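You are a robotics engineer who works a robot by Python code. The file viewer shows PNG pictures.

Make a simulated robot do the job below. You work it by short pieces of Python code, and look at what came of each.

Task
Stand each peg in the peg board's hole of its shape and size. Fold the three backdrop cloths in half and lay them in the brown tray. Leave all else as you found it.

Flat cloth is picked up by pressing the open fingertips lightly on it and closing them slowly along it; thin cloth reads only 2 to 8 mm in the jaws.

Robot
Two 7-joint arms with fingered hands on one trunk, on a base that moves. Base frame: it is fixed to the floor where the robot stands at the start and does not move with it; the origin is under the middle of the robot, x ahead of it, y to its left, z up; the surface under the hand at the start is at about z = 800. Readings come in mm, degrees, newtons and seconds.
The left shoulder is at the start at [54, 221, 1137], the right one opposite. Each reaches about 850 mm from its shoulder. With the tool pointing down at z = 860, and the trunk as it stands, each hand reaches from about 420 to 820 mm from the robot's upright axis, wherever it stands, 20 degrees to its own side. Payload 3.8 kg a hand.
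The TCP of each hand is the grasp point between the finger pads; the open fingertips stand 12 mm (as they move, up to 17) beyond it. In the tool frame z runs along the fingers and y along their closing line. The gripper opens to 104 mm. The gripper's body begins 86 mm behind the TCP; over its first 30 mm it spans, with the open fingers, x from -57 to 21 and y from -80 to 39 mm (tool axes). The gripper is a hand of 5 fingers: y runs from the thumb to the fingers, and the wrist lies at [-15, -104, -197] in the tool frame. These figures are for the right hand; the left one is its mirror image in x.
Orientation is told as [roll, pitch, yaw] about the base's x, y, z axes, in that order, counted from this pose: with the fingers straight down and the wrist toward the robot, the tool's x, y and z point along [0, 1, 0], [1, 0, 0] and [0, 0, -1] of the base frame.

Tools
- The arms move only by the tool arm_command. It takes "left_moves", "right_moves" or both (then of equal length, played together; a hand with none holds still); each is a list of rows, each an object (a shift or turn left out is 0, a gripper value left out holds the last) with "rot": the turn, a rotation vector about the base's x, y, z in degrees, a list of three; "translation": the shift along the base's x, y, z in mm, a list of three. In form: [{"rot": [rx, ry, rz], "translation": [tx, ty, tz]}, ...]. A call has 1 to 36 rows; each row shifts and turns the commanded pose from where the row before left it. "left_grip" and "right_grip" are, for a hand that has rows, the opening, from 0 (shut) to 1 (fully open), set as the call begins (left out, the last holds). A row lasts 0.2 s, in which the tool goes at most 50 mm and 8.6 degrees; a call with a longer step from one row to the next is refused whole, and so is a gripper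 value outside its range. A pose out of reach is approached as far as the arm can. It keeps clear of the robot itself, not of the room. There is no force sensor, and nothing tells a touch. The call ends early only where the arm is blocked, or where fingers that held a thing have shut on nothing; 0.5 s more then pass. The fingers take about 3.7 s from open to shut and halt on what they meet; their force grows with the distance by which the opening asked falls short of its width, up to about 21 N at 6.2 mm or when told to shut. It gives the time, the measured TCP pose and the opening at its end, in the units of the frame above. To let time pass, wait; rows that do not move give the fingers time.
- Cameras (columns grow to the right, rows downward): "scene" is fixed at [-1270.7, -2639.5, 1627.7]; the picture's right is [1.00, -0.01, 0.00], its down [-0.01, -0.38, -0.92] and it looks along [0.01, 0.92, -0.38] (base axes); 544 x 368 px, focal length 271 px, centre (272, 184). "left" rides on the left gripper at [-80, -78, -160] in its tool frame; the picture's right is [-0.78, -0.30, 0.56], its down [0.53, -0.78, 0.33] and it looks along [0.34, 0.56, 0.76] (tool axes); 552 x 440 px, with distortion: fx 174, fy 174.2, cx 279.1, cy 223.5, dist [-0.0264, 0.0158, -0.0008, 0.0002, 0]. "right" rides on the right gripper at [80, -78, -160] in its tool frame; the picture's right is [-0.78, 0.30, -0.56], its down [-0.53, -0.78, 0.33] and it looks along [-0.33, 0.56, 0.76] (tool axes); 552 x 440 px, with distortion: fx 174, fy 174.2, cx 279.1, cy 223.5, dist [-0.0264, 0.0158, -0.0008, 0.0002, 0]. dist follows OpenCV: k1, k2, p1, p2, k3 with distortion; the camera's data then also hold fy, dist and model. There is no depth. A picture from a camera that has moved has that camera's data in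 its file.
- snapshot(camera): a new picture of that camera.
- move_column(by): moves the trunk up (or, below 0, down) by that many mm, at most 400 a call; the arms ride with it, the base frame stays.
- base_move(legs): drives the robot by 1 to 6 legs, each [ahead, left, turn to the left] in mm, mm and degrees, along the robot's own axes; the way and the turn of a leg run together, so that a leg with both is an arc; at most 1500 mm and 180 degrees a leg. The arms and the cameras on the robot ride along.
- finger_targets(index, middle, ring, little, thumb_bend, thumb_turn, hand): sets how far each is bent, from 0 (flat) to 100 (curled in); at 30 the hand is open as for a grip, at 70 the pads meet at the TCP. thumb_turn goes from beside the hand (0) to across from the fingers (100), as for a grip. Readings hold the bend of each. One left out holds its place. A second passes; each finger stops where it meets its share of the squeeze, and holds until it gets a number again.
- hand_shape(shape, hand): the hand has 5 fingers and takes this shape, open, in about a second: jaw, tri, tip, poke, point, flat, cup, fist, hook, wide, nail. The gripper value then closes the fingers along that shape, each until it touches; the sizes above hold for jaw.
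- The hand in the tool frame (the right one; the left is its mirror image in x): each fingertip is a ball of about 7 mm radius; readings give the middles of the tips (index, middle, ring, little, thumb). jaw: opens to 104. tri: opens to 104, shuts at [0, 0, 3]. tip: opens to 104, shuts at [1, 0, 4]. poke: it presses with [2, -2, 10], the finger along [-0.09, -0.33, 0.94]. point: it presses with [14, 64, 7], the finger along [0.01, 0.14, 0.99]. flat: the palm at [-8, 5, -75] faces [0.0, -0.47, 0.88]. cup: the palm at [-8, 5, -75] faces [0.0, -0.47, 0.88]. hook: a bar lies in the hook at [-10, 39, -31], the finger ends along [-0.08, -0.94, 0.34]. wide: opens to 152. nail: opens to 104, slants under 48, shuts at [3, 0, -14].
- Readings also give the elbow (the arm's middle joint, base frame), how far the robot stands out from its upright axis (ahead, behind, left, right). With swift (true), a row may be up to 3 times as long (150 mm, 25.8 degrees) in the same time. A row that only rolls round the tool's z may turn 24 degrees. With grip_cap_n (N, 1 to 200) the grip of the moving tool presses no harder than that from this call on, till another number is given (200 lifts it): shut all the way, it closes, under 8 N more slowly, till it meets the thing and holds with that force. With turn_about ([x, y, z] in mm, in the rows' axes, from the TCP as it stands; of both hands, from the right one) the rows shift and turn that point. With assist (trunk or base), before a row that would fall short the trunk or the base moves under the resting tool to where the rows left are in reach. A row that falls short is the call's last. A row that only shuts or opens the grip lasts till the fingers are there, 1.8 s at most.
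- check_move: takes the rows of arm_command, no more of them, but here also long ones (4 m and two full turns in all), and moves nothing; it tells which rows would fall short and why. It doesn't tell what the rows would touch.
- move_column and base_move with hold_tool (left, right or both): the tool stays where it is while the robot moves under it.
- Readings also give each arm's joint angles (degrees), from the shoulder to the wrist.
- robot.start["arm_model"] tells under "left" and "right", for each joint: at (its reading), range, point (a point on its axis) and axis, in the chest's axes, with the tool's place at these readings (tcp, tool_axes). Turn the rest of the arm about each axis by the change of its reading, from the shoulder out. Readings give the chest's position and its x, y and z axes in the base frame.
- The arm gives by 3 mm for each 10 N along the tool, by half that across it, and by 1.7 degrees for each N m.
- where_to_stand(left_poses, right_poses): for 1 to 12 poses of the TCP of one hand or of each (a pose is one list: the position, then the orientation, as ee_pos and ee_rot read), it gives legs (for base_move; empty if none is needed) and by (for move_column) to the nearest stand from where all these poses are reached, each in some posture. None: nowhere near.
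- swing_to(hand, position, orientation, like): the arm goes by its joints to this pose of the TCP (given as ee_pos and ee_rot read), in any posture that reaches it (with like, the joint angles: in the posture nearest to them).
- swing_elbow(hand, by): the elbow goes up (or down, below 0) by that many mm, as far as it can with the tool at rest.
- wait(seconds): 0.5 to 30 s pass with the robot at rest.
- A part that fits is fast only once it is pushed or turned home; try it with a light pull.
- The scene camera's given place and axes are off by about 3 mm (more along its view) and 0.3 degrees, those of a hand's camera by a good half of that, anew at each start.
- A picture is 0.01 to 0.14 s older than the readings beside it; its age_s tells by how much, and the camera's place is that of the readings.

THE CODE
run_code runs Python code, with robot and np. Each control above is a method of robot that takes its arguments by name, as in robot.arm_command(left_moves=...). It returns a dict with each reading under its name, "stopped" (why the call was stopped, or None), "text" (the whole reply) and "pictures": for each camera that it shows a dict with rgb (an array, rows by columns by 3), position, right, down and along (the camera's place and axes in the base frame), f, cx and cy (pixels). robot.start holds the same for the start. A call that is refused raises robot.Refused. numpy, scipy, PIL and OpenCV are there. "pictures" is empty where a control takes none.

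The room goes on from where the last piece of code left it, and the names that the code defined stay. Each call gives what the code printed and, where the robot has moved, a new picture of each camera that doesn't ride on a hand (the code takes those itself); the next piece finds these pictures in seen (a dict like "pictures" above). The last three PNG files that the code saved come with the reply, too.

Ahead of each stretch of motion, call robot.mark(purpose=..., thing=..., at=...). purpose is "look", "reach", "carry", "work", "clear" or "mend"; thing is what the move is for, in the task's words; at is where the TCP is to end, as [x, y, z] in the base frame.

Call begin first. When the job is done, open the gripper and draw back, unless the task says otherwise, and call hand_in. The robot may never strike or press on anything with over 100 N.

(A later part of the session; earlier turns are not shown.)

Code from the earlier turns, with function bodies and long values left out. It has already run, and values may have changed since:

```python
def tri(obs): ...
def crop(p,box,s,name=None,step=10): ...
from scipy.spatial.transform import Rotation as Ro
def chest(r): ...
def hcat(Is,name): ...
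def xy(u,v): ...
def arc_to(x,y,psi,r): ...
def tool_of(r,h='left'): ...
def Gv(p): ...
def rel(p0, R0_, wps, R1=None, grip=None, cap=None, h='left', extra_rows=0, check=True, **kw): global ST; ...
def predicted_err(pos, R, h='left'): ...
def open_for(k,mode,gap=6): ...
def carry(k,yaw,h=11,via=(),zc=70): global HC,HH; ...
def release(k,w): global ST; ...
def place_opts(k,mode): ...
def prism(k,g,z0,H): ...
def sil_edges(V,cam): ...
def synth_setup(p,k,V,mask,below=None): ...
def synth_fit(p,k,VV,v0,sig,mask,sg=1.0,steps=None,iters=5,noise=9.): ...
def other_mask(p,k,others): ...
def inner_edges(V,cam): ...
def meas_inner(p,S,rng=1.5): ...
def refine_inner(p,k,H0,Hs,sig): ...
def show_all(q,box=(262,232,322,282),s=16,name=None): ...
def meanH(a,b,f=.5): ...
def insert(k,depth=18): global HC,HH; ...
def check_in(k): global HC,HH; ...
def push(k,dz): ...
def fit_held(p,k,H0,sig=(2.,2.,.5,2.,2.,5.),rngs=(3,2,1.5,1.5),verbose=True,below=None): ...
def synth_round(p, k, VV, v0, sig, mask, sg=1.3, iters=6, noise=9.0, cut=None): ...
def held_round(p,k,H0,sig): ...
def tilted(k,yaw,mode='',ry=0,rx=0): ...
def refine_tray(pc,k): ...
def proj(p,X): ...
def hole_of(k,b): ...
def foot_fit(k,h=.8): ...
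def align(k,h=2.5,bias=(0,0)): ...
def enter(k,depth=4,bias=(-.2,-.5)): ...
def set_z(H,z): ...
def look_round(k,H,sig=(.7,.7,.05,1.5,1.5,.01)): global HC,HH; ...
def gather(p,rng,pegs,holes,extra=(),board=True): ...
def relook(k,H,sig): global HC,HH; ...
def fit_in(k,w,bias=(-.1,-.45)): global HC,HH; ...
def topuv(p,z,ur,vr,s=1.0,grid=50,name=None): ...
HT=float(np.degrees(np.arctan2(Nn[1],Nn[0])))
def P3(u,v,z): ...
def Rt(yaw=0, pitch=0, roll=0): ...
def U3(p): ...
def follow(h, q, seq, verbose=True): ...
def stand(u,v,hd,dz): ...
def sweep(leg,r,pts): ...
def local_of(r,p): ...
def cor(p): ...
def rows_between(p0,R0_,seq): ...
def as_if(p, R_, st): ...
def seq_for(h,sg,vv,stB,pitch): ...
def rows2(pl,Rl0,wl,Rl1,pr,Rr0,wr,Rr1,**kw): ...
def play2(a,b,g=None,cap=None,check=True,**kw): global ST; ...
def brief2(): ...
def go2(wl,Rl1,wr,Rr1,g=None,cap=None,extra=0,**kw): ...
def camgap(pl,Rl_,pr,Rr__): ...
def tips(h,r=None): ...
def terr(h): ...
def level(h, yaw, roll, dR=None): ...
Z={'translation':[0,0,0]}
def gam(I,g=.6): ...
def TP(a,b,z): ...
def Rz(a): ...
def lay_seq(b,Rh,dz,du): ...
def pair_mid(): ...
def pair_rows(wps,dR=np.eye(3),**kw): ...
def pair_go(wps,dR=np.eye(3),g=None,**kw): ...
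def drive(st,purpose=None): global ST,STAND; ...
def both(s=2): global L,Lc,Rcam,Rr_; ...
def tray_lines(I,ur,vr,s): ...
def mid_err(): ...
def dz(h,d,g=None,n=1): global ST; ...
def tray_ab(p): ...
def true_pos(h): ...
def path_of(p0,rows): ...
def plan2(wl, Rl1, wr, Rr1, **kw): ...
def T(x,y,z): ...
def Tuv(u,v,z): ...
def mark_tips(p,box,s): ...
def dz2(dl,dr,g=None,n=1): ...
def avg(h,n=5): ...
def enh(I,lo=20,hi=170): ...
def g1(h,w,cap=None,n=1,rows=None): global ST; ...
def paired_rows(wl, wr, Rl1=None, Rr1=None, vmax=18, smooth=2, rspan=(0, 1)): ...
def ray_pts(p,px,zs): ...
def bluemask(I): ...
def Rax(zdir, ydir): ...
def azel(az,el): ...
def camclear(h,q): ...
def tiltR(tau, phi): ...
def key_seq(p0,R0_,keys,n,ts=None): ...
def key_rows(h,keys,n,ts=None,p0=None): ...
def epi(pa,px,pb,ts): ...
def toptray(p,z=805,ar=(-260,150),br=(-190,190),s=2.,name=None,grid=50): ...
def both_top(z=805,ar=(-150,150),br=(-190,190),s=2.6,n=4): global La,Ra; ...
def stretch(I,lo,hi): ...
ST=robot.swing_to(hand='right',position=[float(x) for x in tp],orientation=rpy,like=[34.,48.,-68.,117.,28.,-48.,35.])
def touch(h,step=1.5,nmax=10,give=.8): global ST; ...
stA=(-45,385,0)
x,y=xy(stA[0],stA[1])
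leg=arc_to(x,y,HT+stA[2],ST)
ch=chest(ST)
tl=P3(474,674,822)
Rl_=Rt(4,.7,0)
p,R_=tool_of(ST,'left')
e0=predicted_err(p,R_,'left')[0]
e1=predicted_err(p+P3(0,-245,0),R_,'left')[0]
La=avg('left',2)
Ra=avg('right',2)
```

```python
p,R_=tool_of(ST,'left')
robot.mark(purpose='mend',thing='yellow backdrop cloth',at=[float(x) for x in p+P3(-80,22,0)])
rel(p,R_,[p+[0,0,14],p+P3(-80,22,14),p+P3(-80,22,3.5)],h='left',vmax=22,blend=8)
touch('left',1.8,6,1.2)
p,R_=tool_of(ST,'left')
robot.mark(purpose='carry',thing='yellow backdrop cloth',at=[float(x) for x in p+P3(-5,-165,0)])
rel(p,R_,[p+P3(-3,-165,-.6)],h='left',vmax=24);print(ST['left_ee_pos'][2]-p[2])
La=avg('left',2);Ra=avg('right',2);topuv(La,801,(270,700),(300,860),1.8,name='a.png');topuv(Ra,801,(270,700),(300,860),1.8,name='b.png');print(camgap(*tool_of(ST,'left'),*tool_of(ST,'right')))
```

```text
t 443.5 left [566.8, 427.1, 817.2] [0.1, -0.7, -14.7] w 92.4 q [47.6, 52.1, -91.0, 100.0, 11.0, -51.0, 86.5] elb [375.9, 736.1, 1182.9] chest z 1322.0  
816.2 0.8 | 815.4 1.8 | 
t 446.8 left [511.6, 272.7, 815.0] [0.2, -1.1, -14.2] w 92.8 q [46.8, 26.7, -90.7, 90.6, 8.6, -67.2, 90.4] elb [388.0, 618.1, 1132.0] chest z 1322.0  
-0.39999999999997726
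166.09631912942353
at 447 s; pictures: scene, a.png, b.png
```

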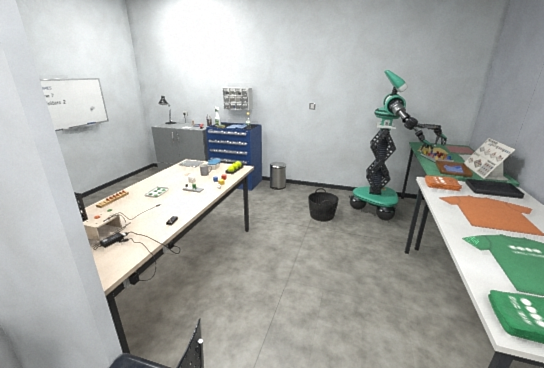

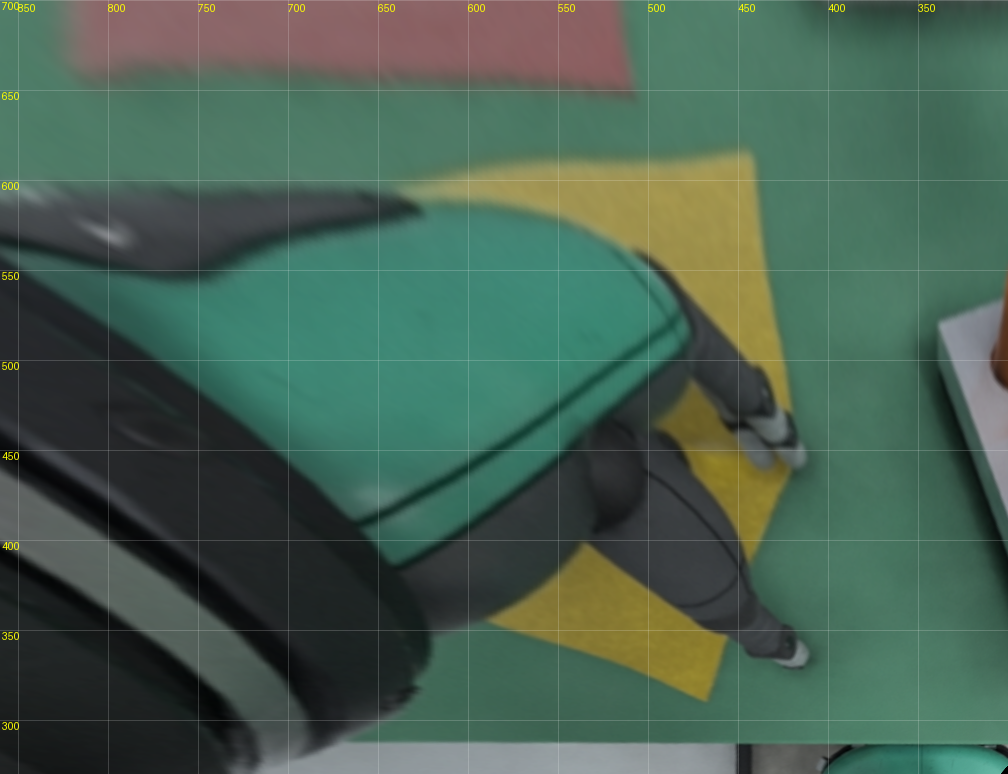

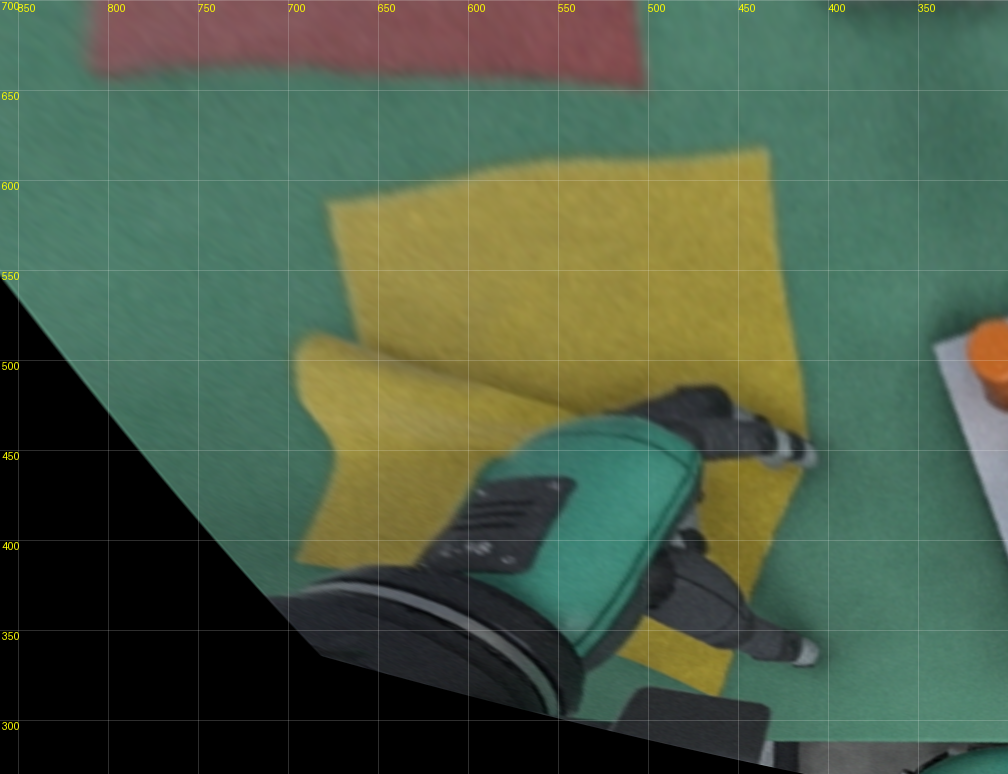

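```python
ch=chest(ST)
tl=P3(402,672,862);tr=P3(343,483,862);RlY=Rt(-55,1.8,0);RrY=Rt(28,1.5,0)
o=follow('left',np.array(ST['left_joint angles']),[(P3(400,560,890),Rt(-25,1,0),ch),(tl,RlY,ch),(tl-[0,0,50],RlY,ch)])
o=follow('right',np.array(ST['right_joint angles']),[(P3(400,330,920),RrY,ch),(tr,RrY,ch),(tr-[0,0,50],RrY,ch)])
def gaps(a,b):
    pL,RL=tool_of(ST,'left');pR,RR_=tool_of(ST,'right');gs=[]
    for x,y in zip(a,b):
        pL=pL+x['translation'];RL=Ro.from_rotvec(x.get('rot',[0,0,0]),degrees=True).as_matrix()@RL;pR=pR+y['translation'];RR_=Ro.from_rotvec(y.get('rot',[0,0,0]),degrees=True).as_matrix()@RR_;gs.append(round(camgap(pL,RL,pR,RR_)))
    print('camgap',gs);return min(gs)
a,b=paired_rows([P3(392,430,870),P3(398,600,905),tl],[P3(448,215,936),P3(375,395,915),tr],RlY,RrY,vmax=30,rspan=(.1,.9))
robot.mark(purpose='reach',thing='yellow backdrop cloth',at=[float(x) for x in tl])
if gaps(a,b)>100:play2(a,b,g=(34,34))
La=avg('left',3);Ra=avg('right',3);topuv(La,801,(280,520),(420,780),2.8,name='a.png');topuv(Ra,801,(280,520),(420,780),2.8,name='b.png')
```

```text
left [400. 560. 890.] q [ 36.  58. -66. 108.  34. -42.  36.] e 0.0 elb [  83.  839. 1182.] mg 36
  left [402. 672. 862.] q [ 27.  61. -51.  87.  97. -40. -55.] e 0.0 elb [  59.  851. 1186.] mg 57
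  left [402. 672. 812.] q [ 14.  47. -31.  78.  86. -48. -62.] e 0.0 elb [  46.  810. 1124.] mg 66
  right [400. 330. 920.] q [ 34.  39. -60. 108.  26. -59.  35.] e 0.0 elb [ 114.    1. 1125.] mg 36
  right [343. 483. 862.] q [ 28.  14. -69.  95.   4. -63.  45.] e 0.0 elb [ 113.  121. 1070.] mg 37
  right [343. 483. 812.] q [ 25.  12. -69.  86.   1. -55.  46.] e 0.0 elb [ 101.  132. 1061.] mg 35
span [254. 249. 241. 230. 223. 218. 213. 210. 207. 205. 203. 201. 199. 198. 198.]
camgap [159, 146, 139, 139, 142, 148, 155, 163, 172, 181, 191, 196, 195, 195]
left uvz [408.5 672.9 866. ] rpy [-0.1, -1.2, -74.2] w 35.1 q [ 63.  65. -98.  86. 121. -29. -63.] elb [ 103.  859. 1248.] bend [57.0, 57.0, 95.0, 96.0, 56.0, 100.0]
right uvz [344.  478.6 859.5] rpy [-0.1, -1.4, 9.3] w 33.5 q [ 30.  15. -71.  95.   6. -63.  47.] elb [ 121.  114. 1075.] bend [57.0, 57.0, 95.0, 96.0, 58.0, 100.0]
t 450.2 chest z 1321.8 out [510.0, 380.0, 540.0, 340.0]
at 450 s; pictures: scene, a.png, b.png
```

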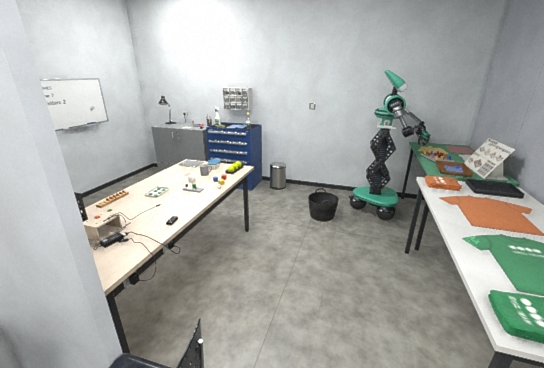

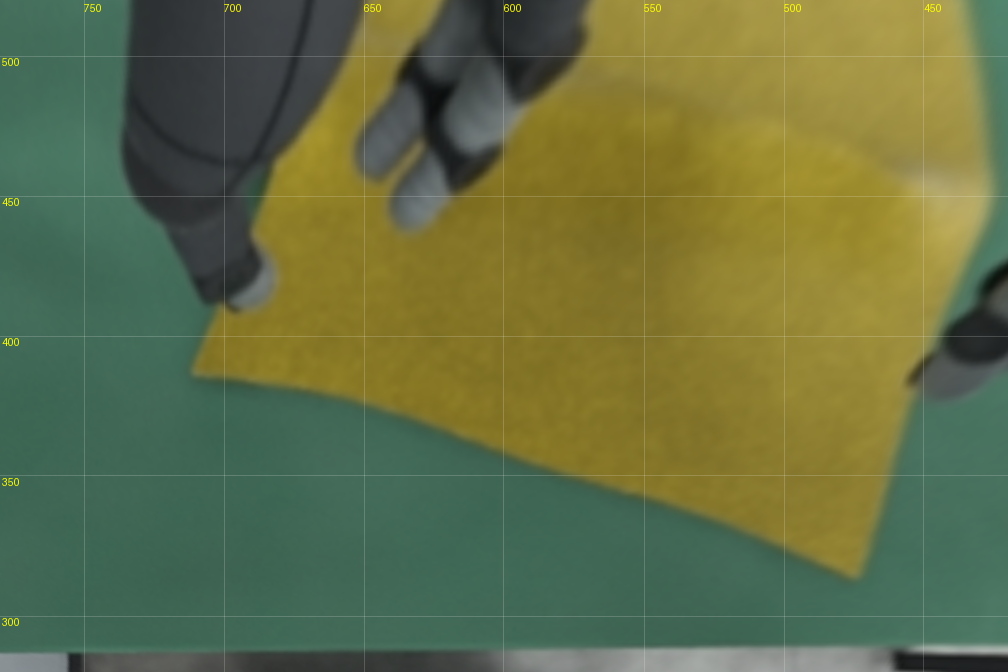

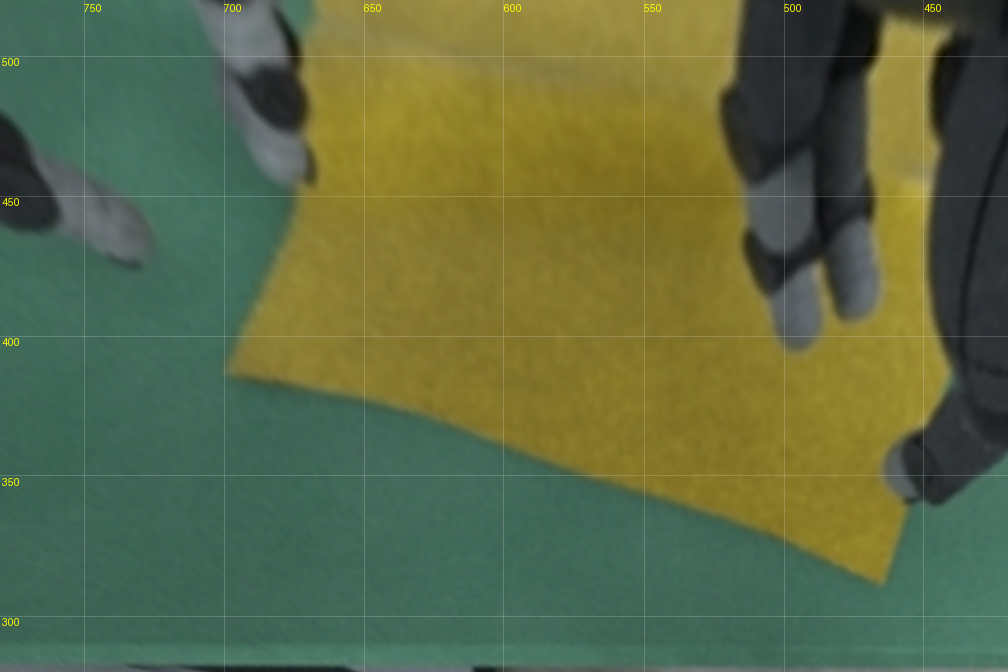

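```python
cl=np.array([387,711.]);cr=np.array([311,464.]);dl=azel(-61,0)[:2];dr=azel(25,0)[:2]
tl=P3(*(cl+dl*33.5),816);tr=P3(*(cr+dr*33),817)
RlY=Rt(-60,1.5,0);RrY=Rt(25,1.5,0)
a,b=paired_rows([tl+[0,0,14],tl],[tr+[0,0,14],tr],RlY,RrY,vmax=14,rspan=(0,.7))
robot.mark(purpose='reach',thing='yellow backdrop cloth',at=[float(x) for x in tl])
play2(a,b)
def touch2(step=1.5,nmax=8,give=.8,act=(True,True)):
    global ST
    z0=np.array([ST[h+'_ee_pos'][2] for h in('left','right')]);tot=np.zeros(2);act=np.array(act)
    for i in range(nmax):
        d=act*step;ST=robot.arm_command(left_moves=[T(0,0,-d[0])],right_moves=[T(0,0,-d[1])]);tot+=d
        z=np.array([ST[h+'_ee_pos'][2] for h in('left','right')]);g_=z-(z0-tot);print(z.round(1),g_.round(2))
        act=act&(g_<=give)
        if not act.any():break
print([U3(t+terr(h)[:3]).round(1) for h in('left','right') for t in tips(h)])
La=avg('left',3);Ra=avg('right',3);hcat([crop(La,(250,210,340,310),5),crop(Ra,(220,210,310,310),5)],'a.png')
```

```text
span [199. 202. 207. 211. 213. 213.]
left uvz [409.7 682.4 822.2] rpy [-0.1, -1.6, -78.8] w 35.1 q [ 56.  59. -94.  74. 131. -32. -80.] elb [ 114.  841. 1220.] bend [57.0, 57.0, 95.0, 96.0, 56.0, 100.0]
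right uvz [342.1 474.9 814.1] rpy [0.3, -1.4, 6.2] w 33.5 q [ 28.  14. -73.  88.   1. -57.  52.] elb [ 110.  122. 1067.] bend [57.0, 57.0, 95.0, 96.0, 58.0, 100.0]
t 451.7 chest z 1322.3 out [510.0, 380.0, 520.0, 340.0] 
[array([408.1, 656.6, 813.1]), array([423. , 664.9, 812.7]), array([390.7, 702.8, 812.6]), array([359.3, 496.4, 813.2]), array([366.7, 479.7, 814.3]), array([318.9, 468. , 812.6])]
at 452 s; pictures: scene, a.png
```

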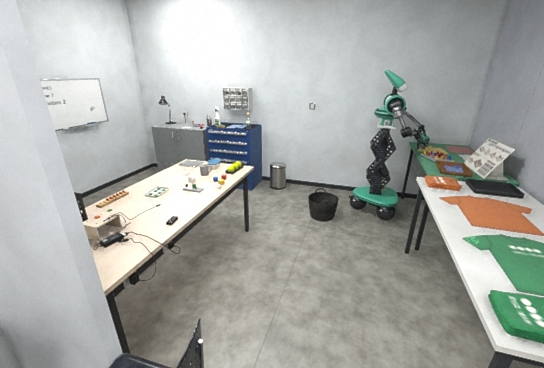

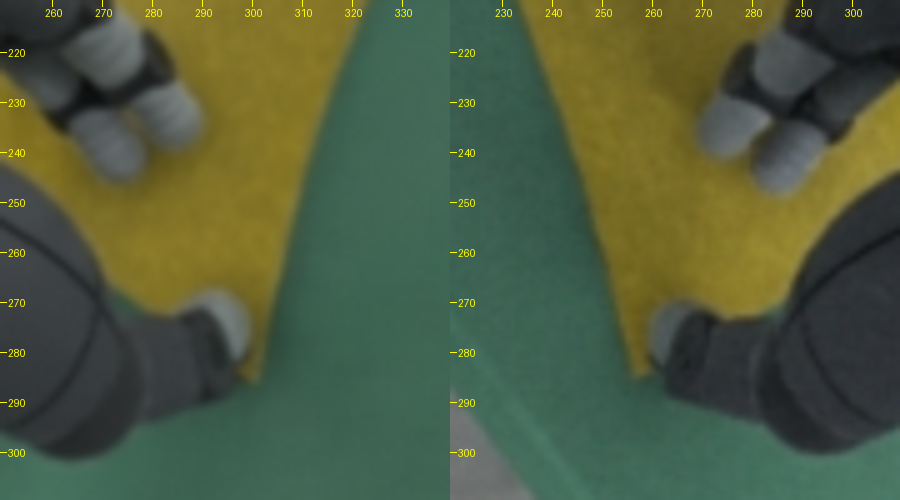

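```python
dz2(-3.5,-2)
touch2(1.2,6,.8)
yl=tool_of(ST,'left')[1][:,1]*[1,1,0];yr=tool_of(ST,'right')[1][:,1]*[1,1,0]
play2([T(*(yl*13/5))]*5+[Z],[T(*(yr*12.5/5))]*5+[Z],g=(7,7),cap=20,check=False)
print([ST[h+'_fingertips'][i] for h in('left','right') for i in(0,1,4)])
La=avg('left',3);Ra=avg('right',3);hcat([gam(crop(La,(245,205,335,305),6),.7),gam(crop(Ra,(225,205,315,305),6),.7)],'a.png')
```

```text
left uvz [409.8 682.  819.1] rpy [-0.1, -1.6, -78.8] w 35.1 q [ 55.  59. -94.  73. 132. -32. -81.] elb [ 116.  839. 1218.] bend [57.0, 57.0, 95.0, 96.0, 56.0, 100.0]
right uvz [342.1 475.1 811.8] rpy [0.3, -1.4, 6.2] w 33.5 q [ 28.  14. -73.  87.   0. -57.  52.] elb [ 110.  123. 1067.] bend [57.0, 57.0, 95.0, 96.0, 58.0, 100.0]
t 452.1 chest z 1322.2 out [510.0, 380.0, 510.0, 340.0] 
give 0.4 -0.3 [[-7.7, 23.8, 3.3], [0.2, -24.9, 2.4], [8.9, 24.0, 4.2], [0.1, -24.7, 3.5]]
[817.6 810.4] [-0.3 -0.2]
[816.5 810. ] [-0.2  0.6]
[817. 809.] [1.5 0.8]
left uvz [415.5 671.3 815.4] rpy [0.0, -1.6, -78.8] w 5.1 q [ 55.  57. -94.  72. 131. -32. -80.] elb [ 122.  834. 1213.] bend [71.0, 72.0, 100.0, 100.0, 69.0, 100.0]
right uvz [353.3 480.3 808.4] rpy [0.3, -1.4, 6.2] w 5.5 q [ 29.  12. -72.  84.   1. -56.  52.] elb [ 115.  132. 1068.] bend [70.0, 71.0, 98.0, 99.0, 68.0, 100.0]
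t 455.5 chest z 1322.2 out [520.0, 380.0, 510.0, 340.0] 
[[-9.3, 5.9, 2.7], [9.5, 2.1, 1.2], [-1.4, 0.8, -2.0], [8.0, 8.3, 3.8], [-8.8, 5.5, 1.6], [1.2, -6.4, 1.2]]
at 456 s; pictures: scene, a.png
```

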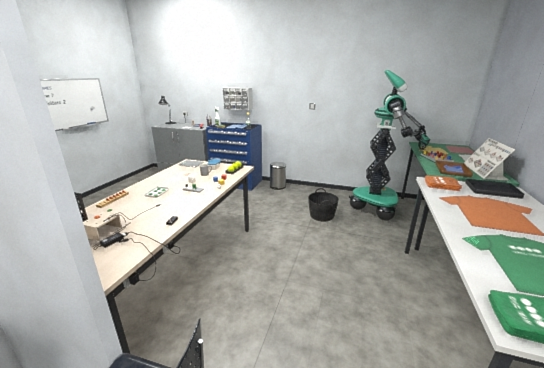

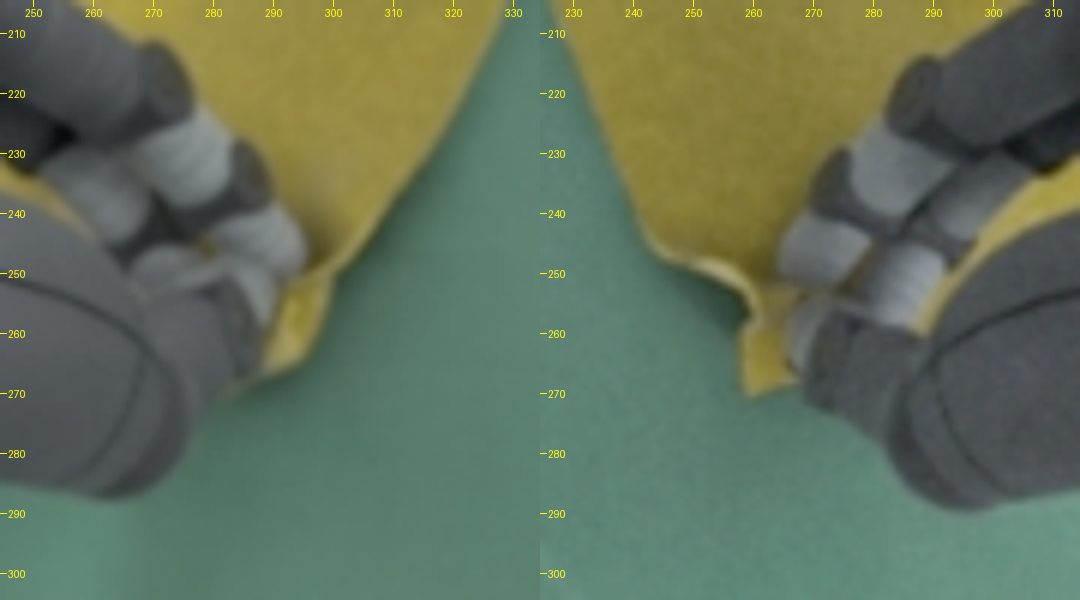

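```python
La=avg('left',8);Ra=avg('right',8)
c=proj(Ra,true_pos('left')).astype(int);I1=gam(crop(Ra,(c[0]-35,c[1]-35,c[0]+35,c[1]+35),8),.65)
c=proj(La,true_pos('right')).astype(int);I2=gam(crop(La,(c[0]-35,c[1]-35,c[0]+35,c[1]+35),8),.65)
hcat([I1,I2],'a.png');hcat([gam(crop(La,(260,228,315,283),10),.6),gam(crop(Ra,(238,228,293,283),10),.6)],'b.png')
topuv(La,801,(280,640),(400,780),2.4,name='c.png')
```

```text
at 456 s; pictures: a.png, b.png, c.png
```

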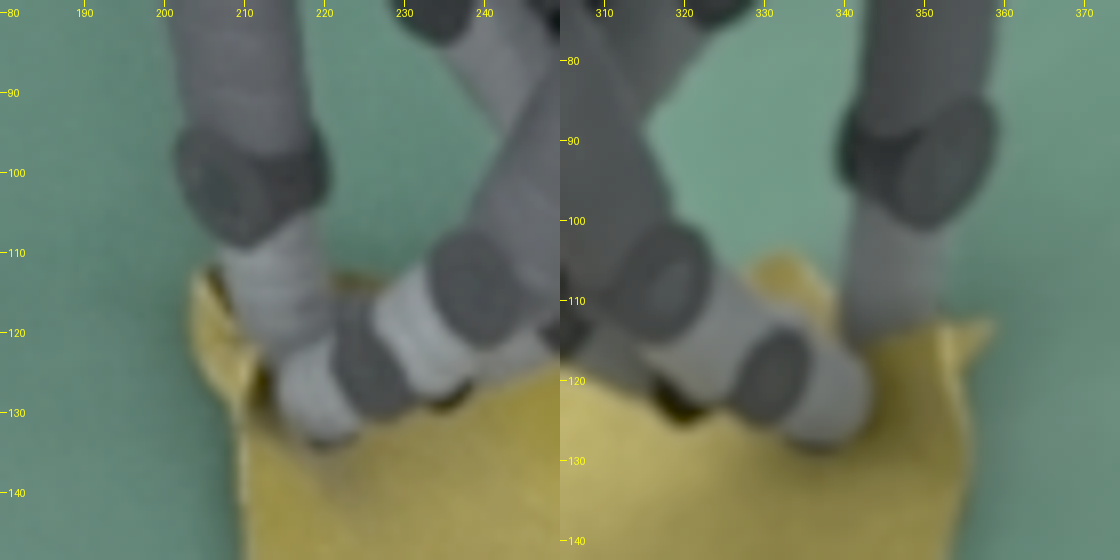

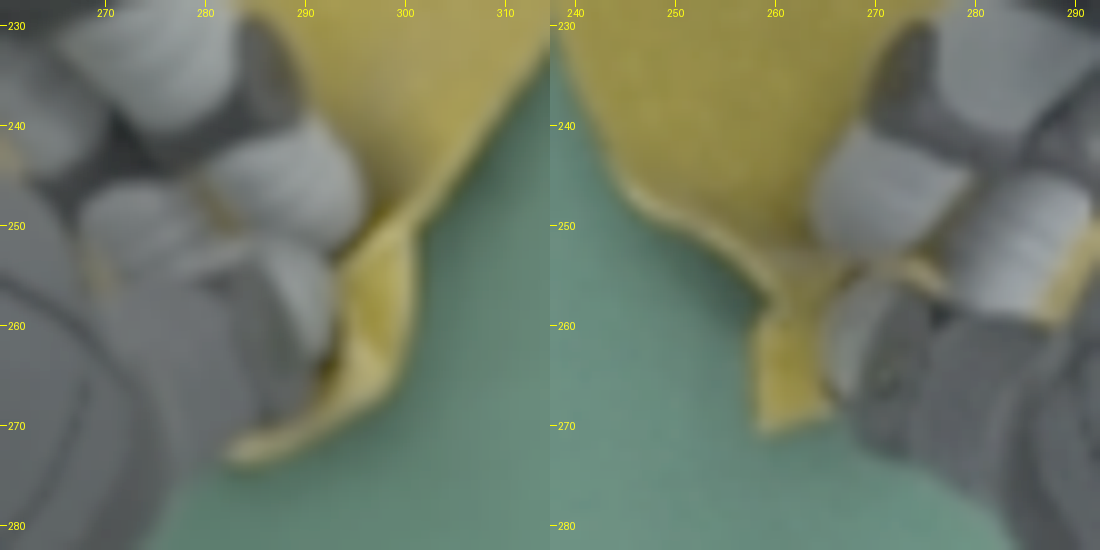

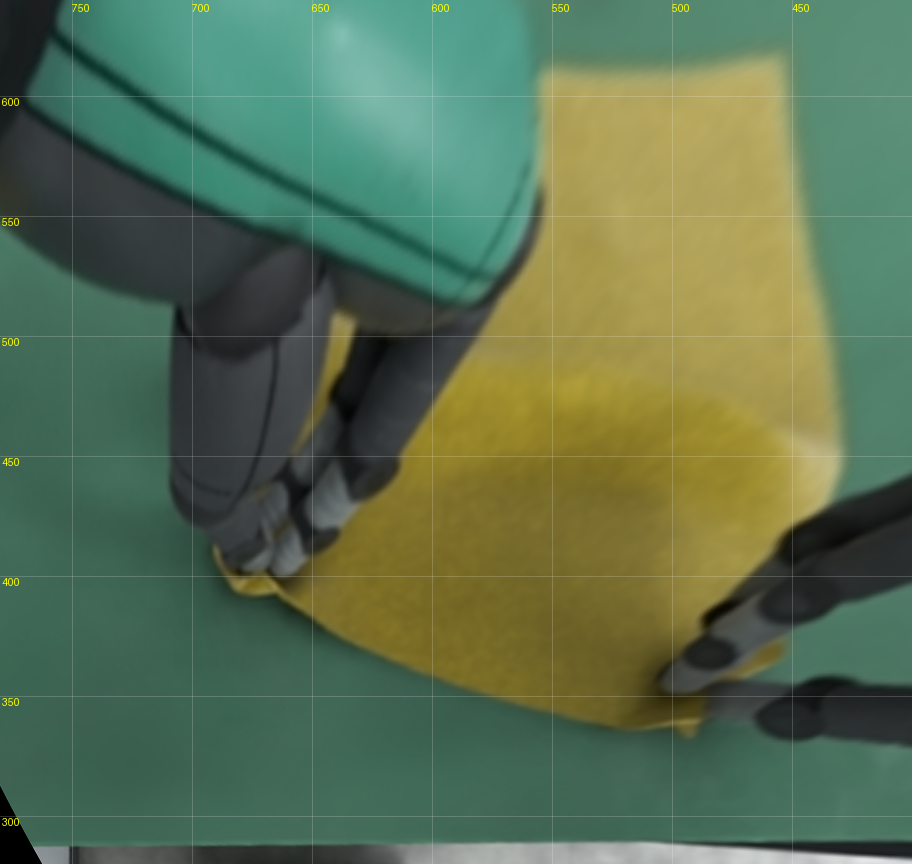

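```python
robot.mark(purpose='mend',thing='yellow backdrop cloth',at=[float(x) for x in true_pos('left')+[0,0,22]])
play2([T(0,0,8),T(0,0,8),T(0,0,6),Z,Z,Z],[Z]*6,g=(None,0),cap=10,check=False)
La=avg('left',4);hcat([gam(crop(La,(245,205,335,305),6),.7)],'b.png')
play2([Z]*2,[T(0,0,5),T(0,0,6)],g=(46,None),check=False)
print([ST[h+'_fingertips'][i] for h in('left','right') for i in(0,1,4)])
La=avg('left',4);Ra=avg('right',4);hcat([gam(crop(La,(245,205,345,315),5),.7),gam(crop(Ra,(215,205,315,315),5),.7)],'a.png')
c=proj(Ra,P3(400,680,805)).astype(int);I1=gam(crop(Ra,(c[0]-35,c[1]-35,c[0]+35,c[1]+35),8),.65)
c=proj(La,true_pos('right')).astype(int);I2=gam(crop(La,(c[0]-35,c[1]-35,c[0]+35,c[1]+35),8),.65);hcat([I1,I2],'c.png')
```

```text
left uvz [416.  671.5 837.2] rpy [-0.1, -1.6, -78.8] w 6.6 q [ 58.  60. -94.  76. 128. -32. -75.] elb [ 117.  842. 1226.] bend [67.0, 67.0, 95.0, 96.0, 67.0, 100.0]
right uvz [353.  480.2 808.3] rpy [0.3, -1.4, 6.2] w 1.2 q [ 29.  12. -72.  84.   1. -56.  52.] elb [ 115.  132. 1068.] bend [70.0, 71.0, 100.0, 100.0, 71.0, 100.0]
t 457.6 chest z 1322.2 out [520.0, 380.0, 520.0, 340.0] 
left uvz [416.  671.4 837.1] rpy [-0.1, -1.6, -78.8] w 41.0 q [ 58.  60. -94.  76. 128. -32. -75.] elb [ 117.  842. 1226.] bend [52.0, 52.0, 95.0, 96.0, 54.0, 100.0]
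right uvz [353.3 480.4 819.7] rpy [0.3, -1.4, 6.2] w 1.2 q [ 29.  12. -72.  86.   2. -57.  51.] elb [ 116.  129. 1070.] bend [70.0, 71.0, 100.0, 100.0, 71.0, 100.0]
t 458.4 chest z 1322.2 out [520.0, 380.0, 520.0, 340.0] 
[[-8.0, 30.3, 4.6], [9.4, 29.9, 3.9], [-0.3, -30.3, 3.7], [7.8, 6.5, 3.9], [-8.4, 4.8, 3.4], [1.2, -6.4, 1.9]]
at 458 s; pictures: scene, b.png, a.png, c.png
```

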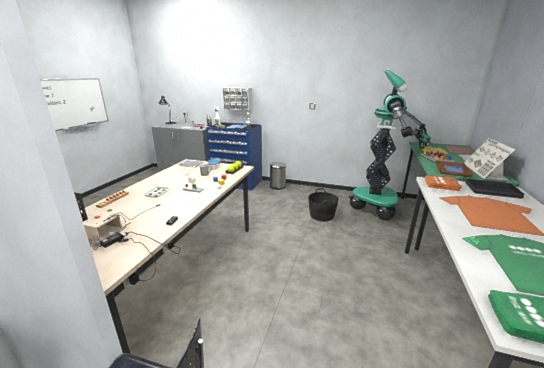

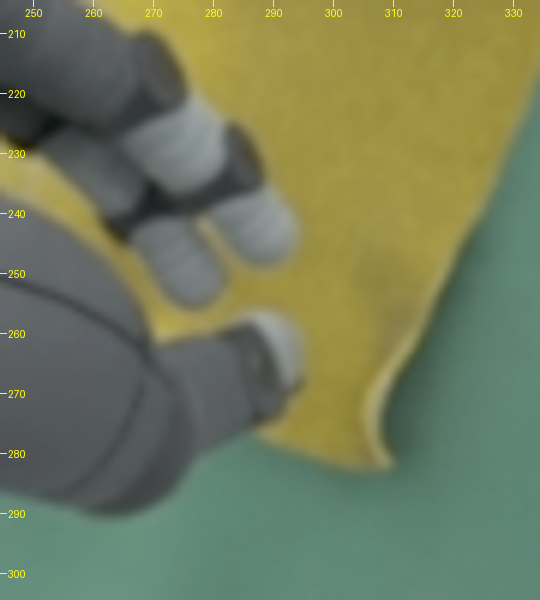

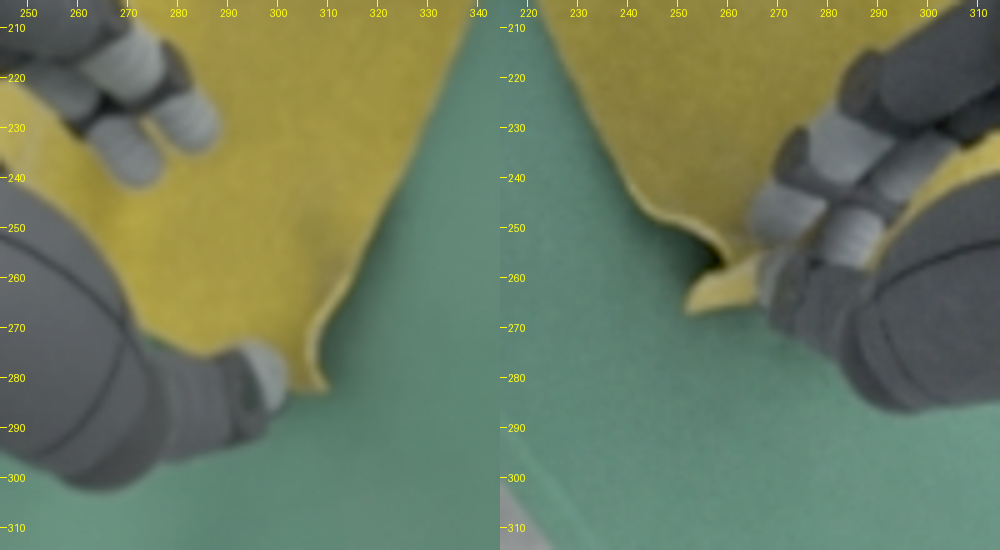

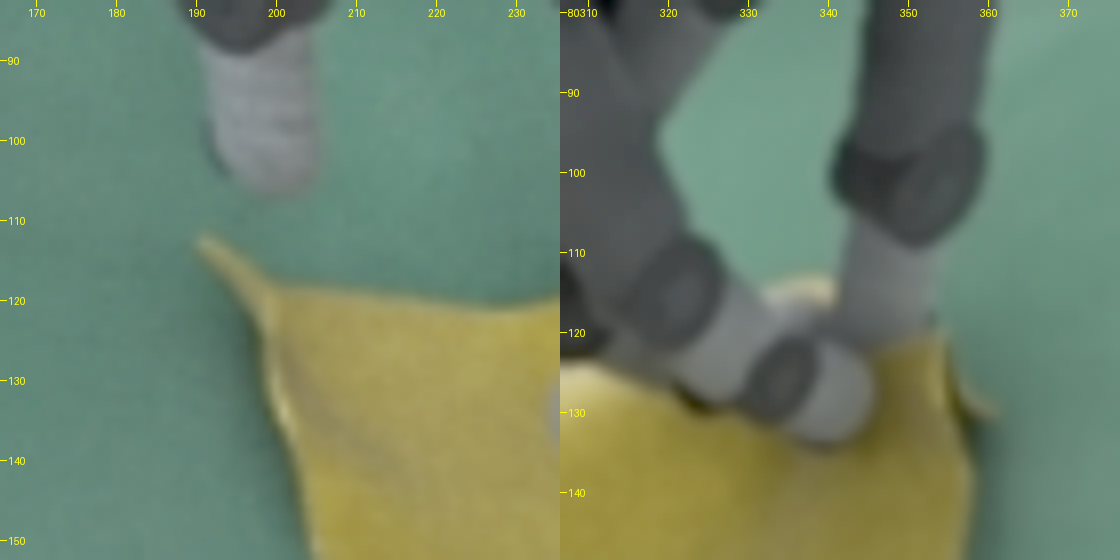

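```python
for nm,a_,b_ in [('tip',(310,282),(190.5,112)),('wave',(307,272),(199,122)),('edge',(314,259),(201,136))]:
    X,e=tri([(La,np.array(a_,float)),(Ra,np.array(b_,float))]);print(nm,U3(X).round(),e)
topuv(La,802,(340,480),(600,740),6,grid=20,name='a.png');print(U3(true_pos('right')),U3(true_pos('left')))
```

```text
tip [392. 695. 800.] [array([-1.7, -0.8]), array([-1.6,  0.2])]
wave [399. 684. 794.] [array([-1.2, -0.6]), array([-1.2,  0.2])]
edge [393. 667. 788.] [array([-0.5, -0.2]), array([-0.5,  0.1])]
[352.39 483.74 822.32] [409.31 670.31 830.49]
at 458 s; pictures: a.png
```

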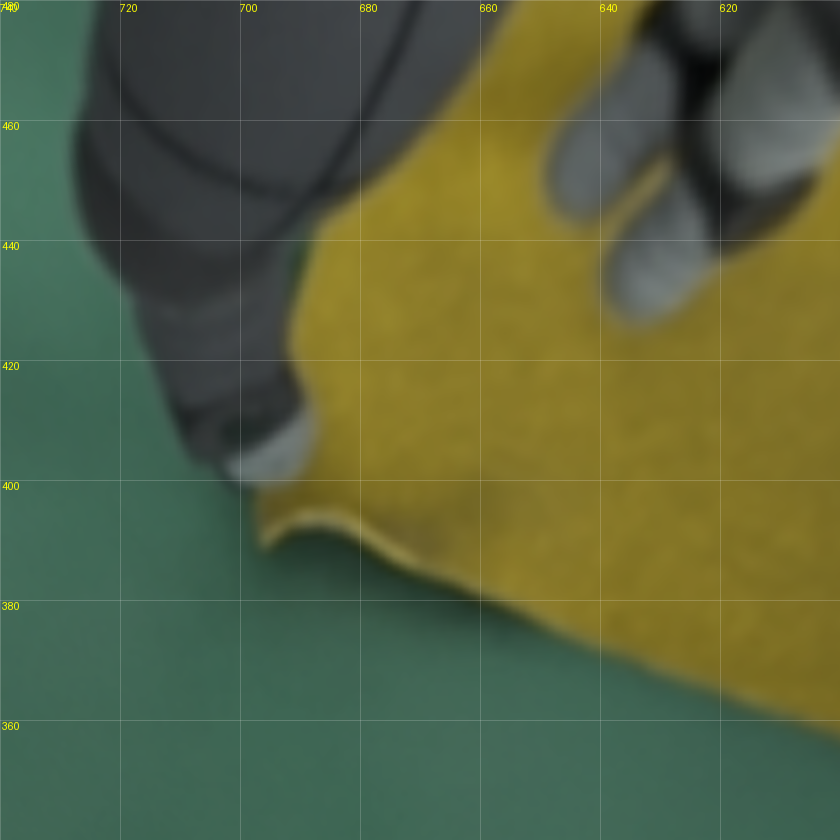

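```python
dl=azel(-63,0)[:2];tl=P3(*(np.array([389,697.])+dl*43),813);tr=P3(357,498,819)
a,b=paired_rows([tl+[0,0,8],tl],[tr,tr],Rt(-63,1.0,0),None,vmax=8,rspan=(0,.7))
robot.mark(purpose='mend',thing='yellow backdrop cloth',at=[float(x) for x in tl])
play2(a,b,g=(46,None))
touch2(.9,6,.6,act=(True,False));print(ST['left_fingertips'])
yl=tool_of(ST,'left')[1][:,1]*[1,1,0]
play2([T(*(yl*1.))]*4,[Z]*4,g=(24,None),cap=20,check=False);print([ST['left_fingertips'][i] for i in(0,1,4)])
La=avg('left',3);Ra=avg('right',3)
c=proj(Ra,true_pos('left')).astype(int);hcat([gam(crop(La,(245,205,335,305),6),.7),gam(crop(Ra,(c[0]-35,c[1]-35,c[0]+35,c[1]+40),8),.65)],'a.png')
```

```text
span [195. 189. 175. 169. 169.]
left uvz [414.9 660.  819.9] rpy [0.0, -1.1, -81.4] w 42.1 q [ 56.  56. -94.  73. 128. -33. -78.] elb [ 125.  832. 1214.] bend [52.0, 52.0, 95.0, 96.0, 54.0, 100.0]
right uvz [357.7 494.7 816.5] rpy [0.3, -1.4, 6.2] w 1.2 q [ 30.   9. -72.  82.   1. -57.  51.] elb [ 119.  145. 1070.] bend [70.0, 71.0, 100.0, 100.0, 71.0, 100.0]
t 459.4 chest z 1322.2 out [520.0, 380.0, 510.0, 340.0] 
[818.5 816.4] [-0.5 -0.1]
[818.1 816.4] [ 0.  -0.1]
[817.2 816.4] [ 0.  -0.1]
[816.9 816.4] [ 0.6 -0.1]
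[[-8.0, 30.3, 4.6], [9.4, 29.9, 3.9], [24.6, -6.6, -54.6], [35.7, -7.8, -61.7], [-0.1, -31.0, 2.9]]
left uvz [416.9 656.4 816.9] rpy [0.0, -1.0, -81.3] w 25.4 q [ 57.  55. -96.  73. 129. -32. -78.] elb [ 130.  828. 1214.] bend [65.0, 64.0, 96.0, 97.0, 60.0, 100.0]
right uvz [357.3 494.8 816.6] rpy [0.3, -1.4, 6.2] w 0.0 q [ 30.   9. -72.  82.   1. -57.  51.] elb [ 119.  145. 1070.] bend [70.0, 73.0, 100.0, 100.0, 72.0, 100.0]
t 462.9 chest z 1322.1 out [520.0, 380.0, 510.0, 340.0] 
[[-7.7, 15.2, 2.5], [9.0, 16.7, 2.0], [-1.2, -16.7, 1.3]]
at 463 s; pictures: scene, a.png
```

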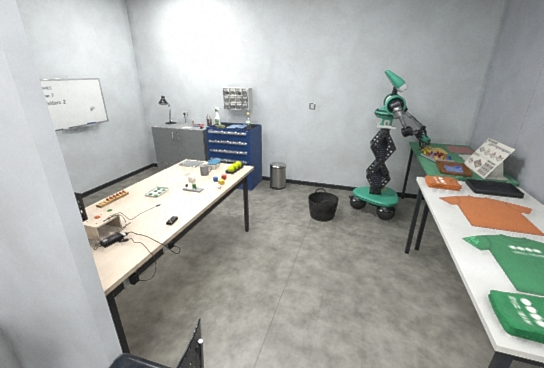

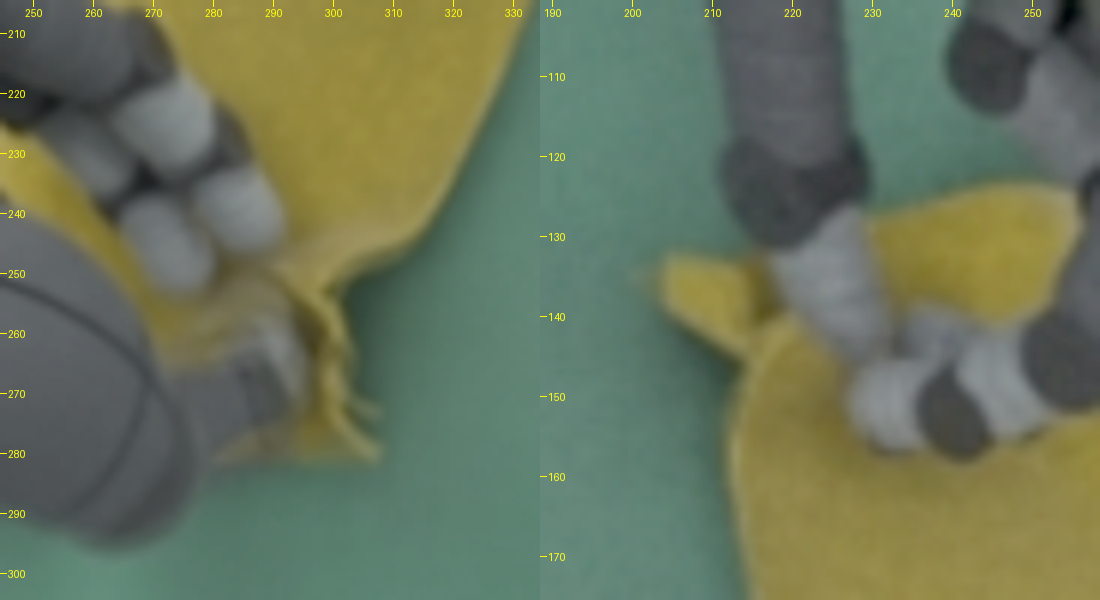

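```python
def pinch_pics(n=5):
    global La,Ra,ST
    La=avg('left',n);Ra=avg('right',n)
    hcat([gam(crop(La,(250,215,330,295),7),.65),gam(crop(Ra,(230,215,310,295),7),.65)],'a.png')
    c=proj(Ra,true_pos('left')).astype(int);I1=gam(crop(Ra,(c[0]-35,c[1]-35,c[0]+35,c[1]+35),8),.65)
    c=proj(La,true_pos('right')).astype(int);I2=gam(crop(La,(c[0]-35,c[1]-35,c[0]+35,c[1]+35),8),.65);hcat([I1,I2],'b.png')
    r=robot.snapshot(camera='left');print([(h,r.get(h+'_gripper_width'),[r[h+'_fingertips'][i] for i in(0,1,4)]) for h in('left','right') if h+'_fingertips' in r])
pinch_pics()
```

```text
[]
at 464 s; pictures: a.png, b.png
```

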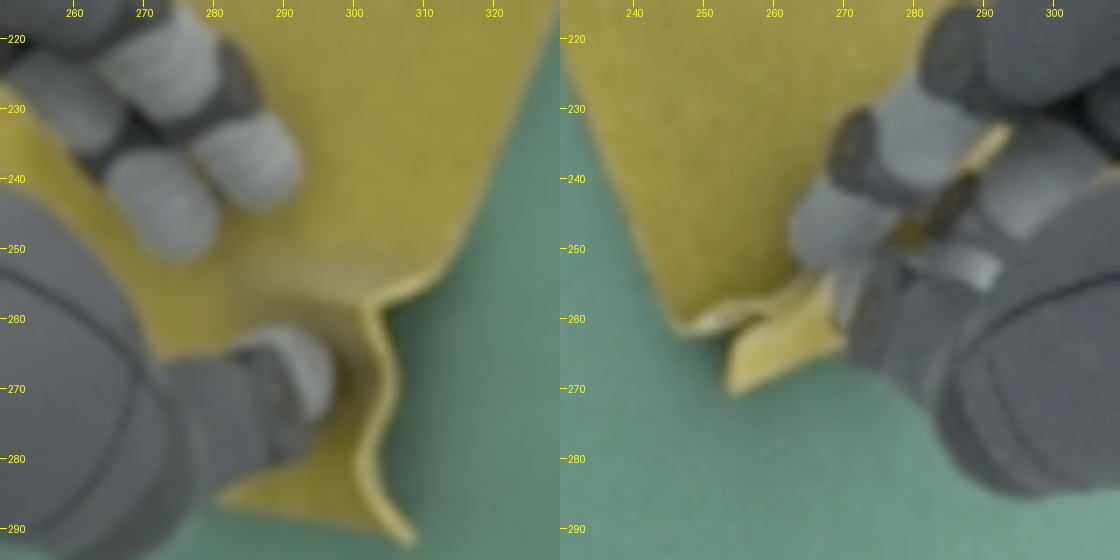

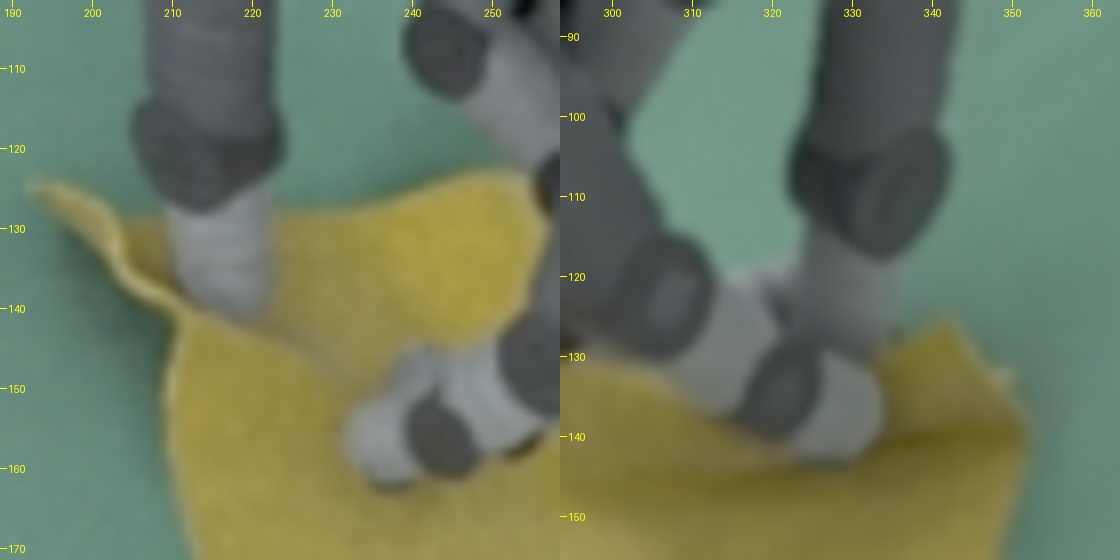

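```python
p=true_pos('left')
a,b=paired_rows([p+[0,0,16],p+P3(-3,3,24)],[true_pos('right')+P3(0,-2,8),true_pos('right')+P3(0,-4,14)],Rt(-100,1.2,0),None,vmax=10,rspan=(.25,1))
print(robot.check_move(left_moves=a,right_moves=b)['text'][:60])
play2(a,b,g=(46,None),cap=10)
pinch_pics();topuv(La,802,(340,480),(600,740),6,grid=20,name='c.png');print(ST['right_fingertips'])
```

```text
span [166. 166. 167. 167. 167. 168. 169. 170. 171. 172.]
every row is in reach
left fingertips at the last pose, as n
left uvz [413.7 659.5 839.7] rpy [0.0, -1.2, -119.0] w 46.0 q [  61.   45.  -92.   55.  128.  -65. -110.] elb [ 168.  792. 1208.] bend [52.0, 52.0, 95.0, 96.0, 51.0, 100.0]
right uvz [358.1 490.8 829.8] rpy [0.3, -1.4, 6.2] w 0.0 q [ 30.  10. -71.  85.   2. -59.  50.] elb [ 120.  139. 1071.] bend [70.0, 72.0, 100.0, 100.0, 73.0, 100.0]
t 466.1 chest z 1322.4 out [530.0, 380.0, 460.0, 340.0] 
[]
[[8.0, 5.4, 3.1], [-9.1, 0.9, 1.6], [-25.4, -3.7, -66.3], [-36.7, -5.7, -69.8], [0.5, -1.2, 1.1]]
at 466 s; pictures: scene, a.png, b.png, c.png
```

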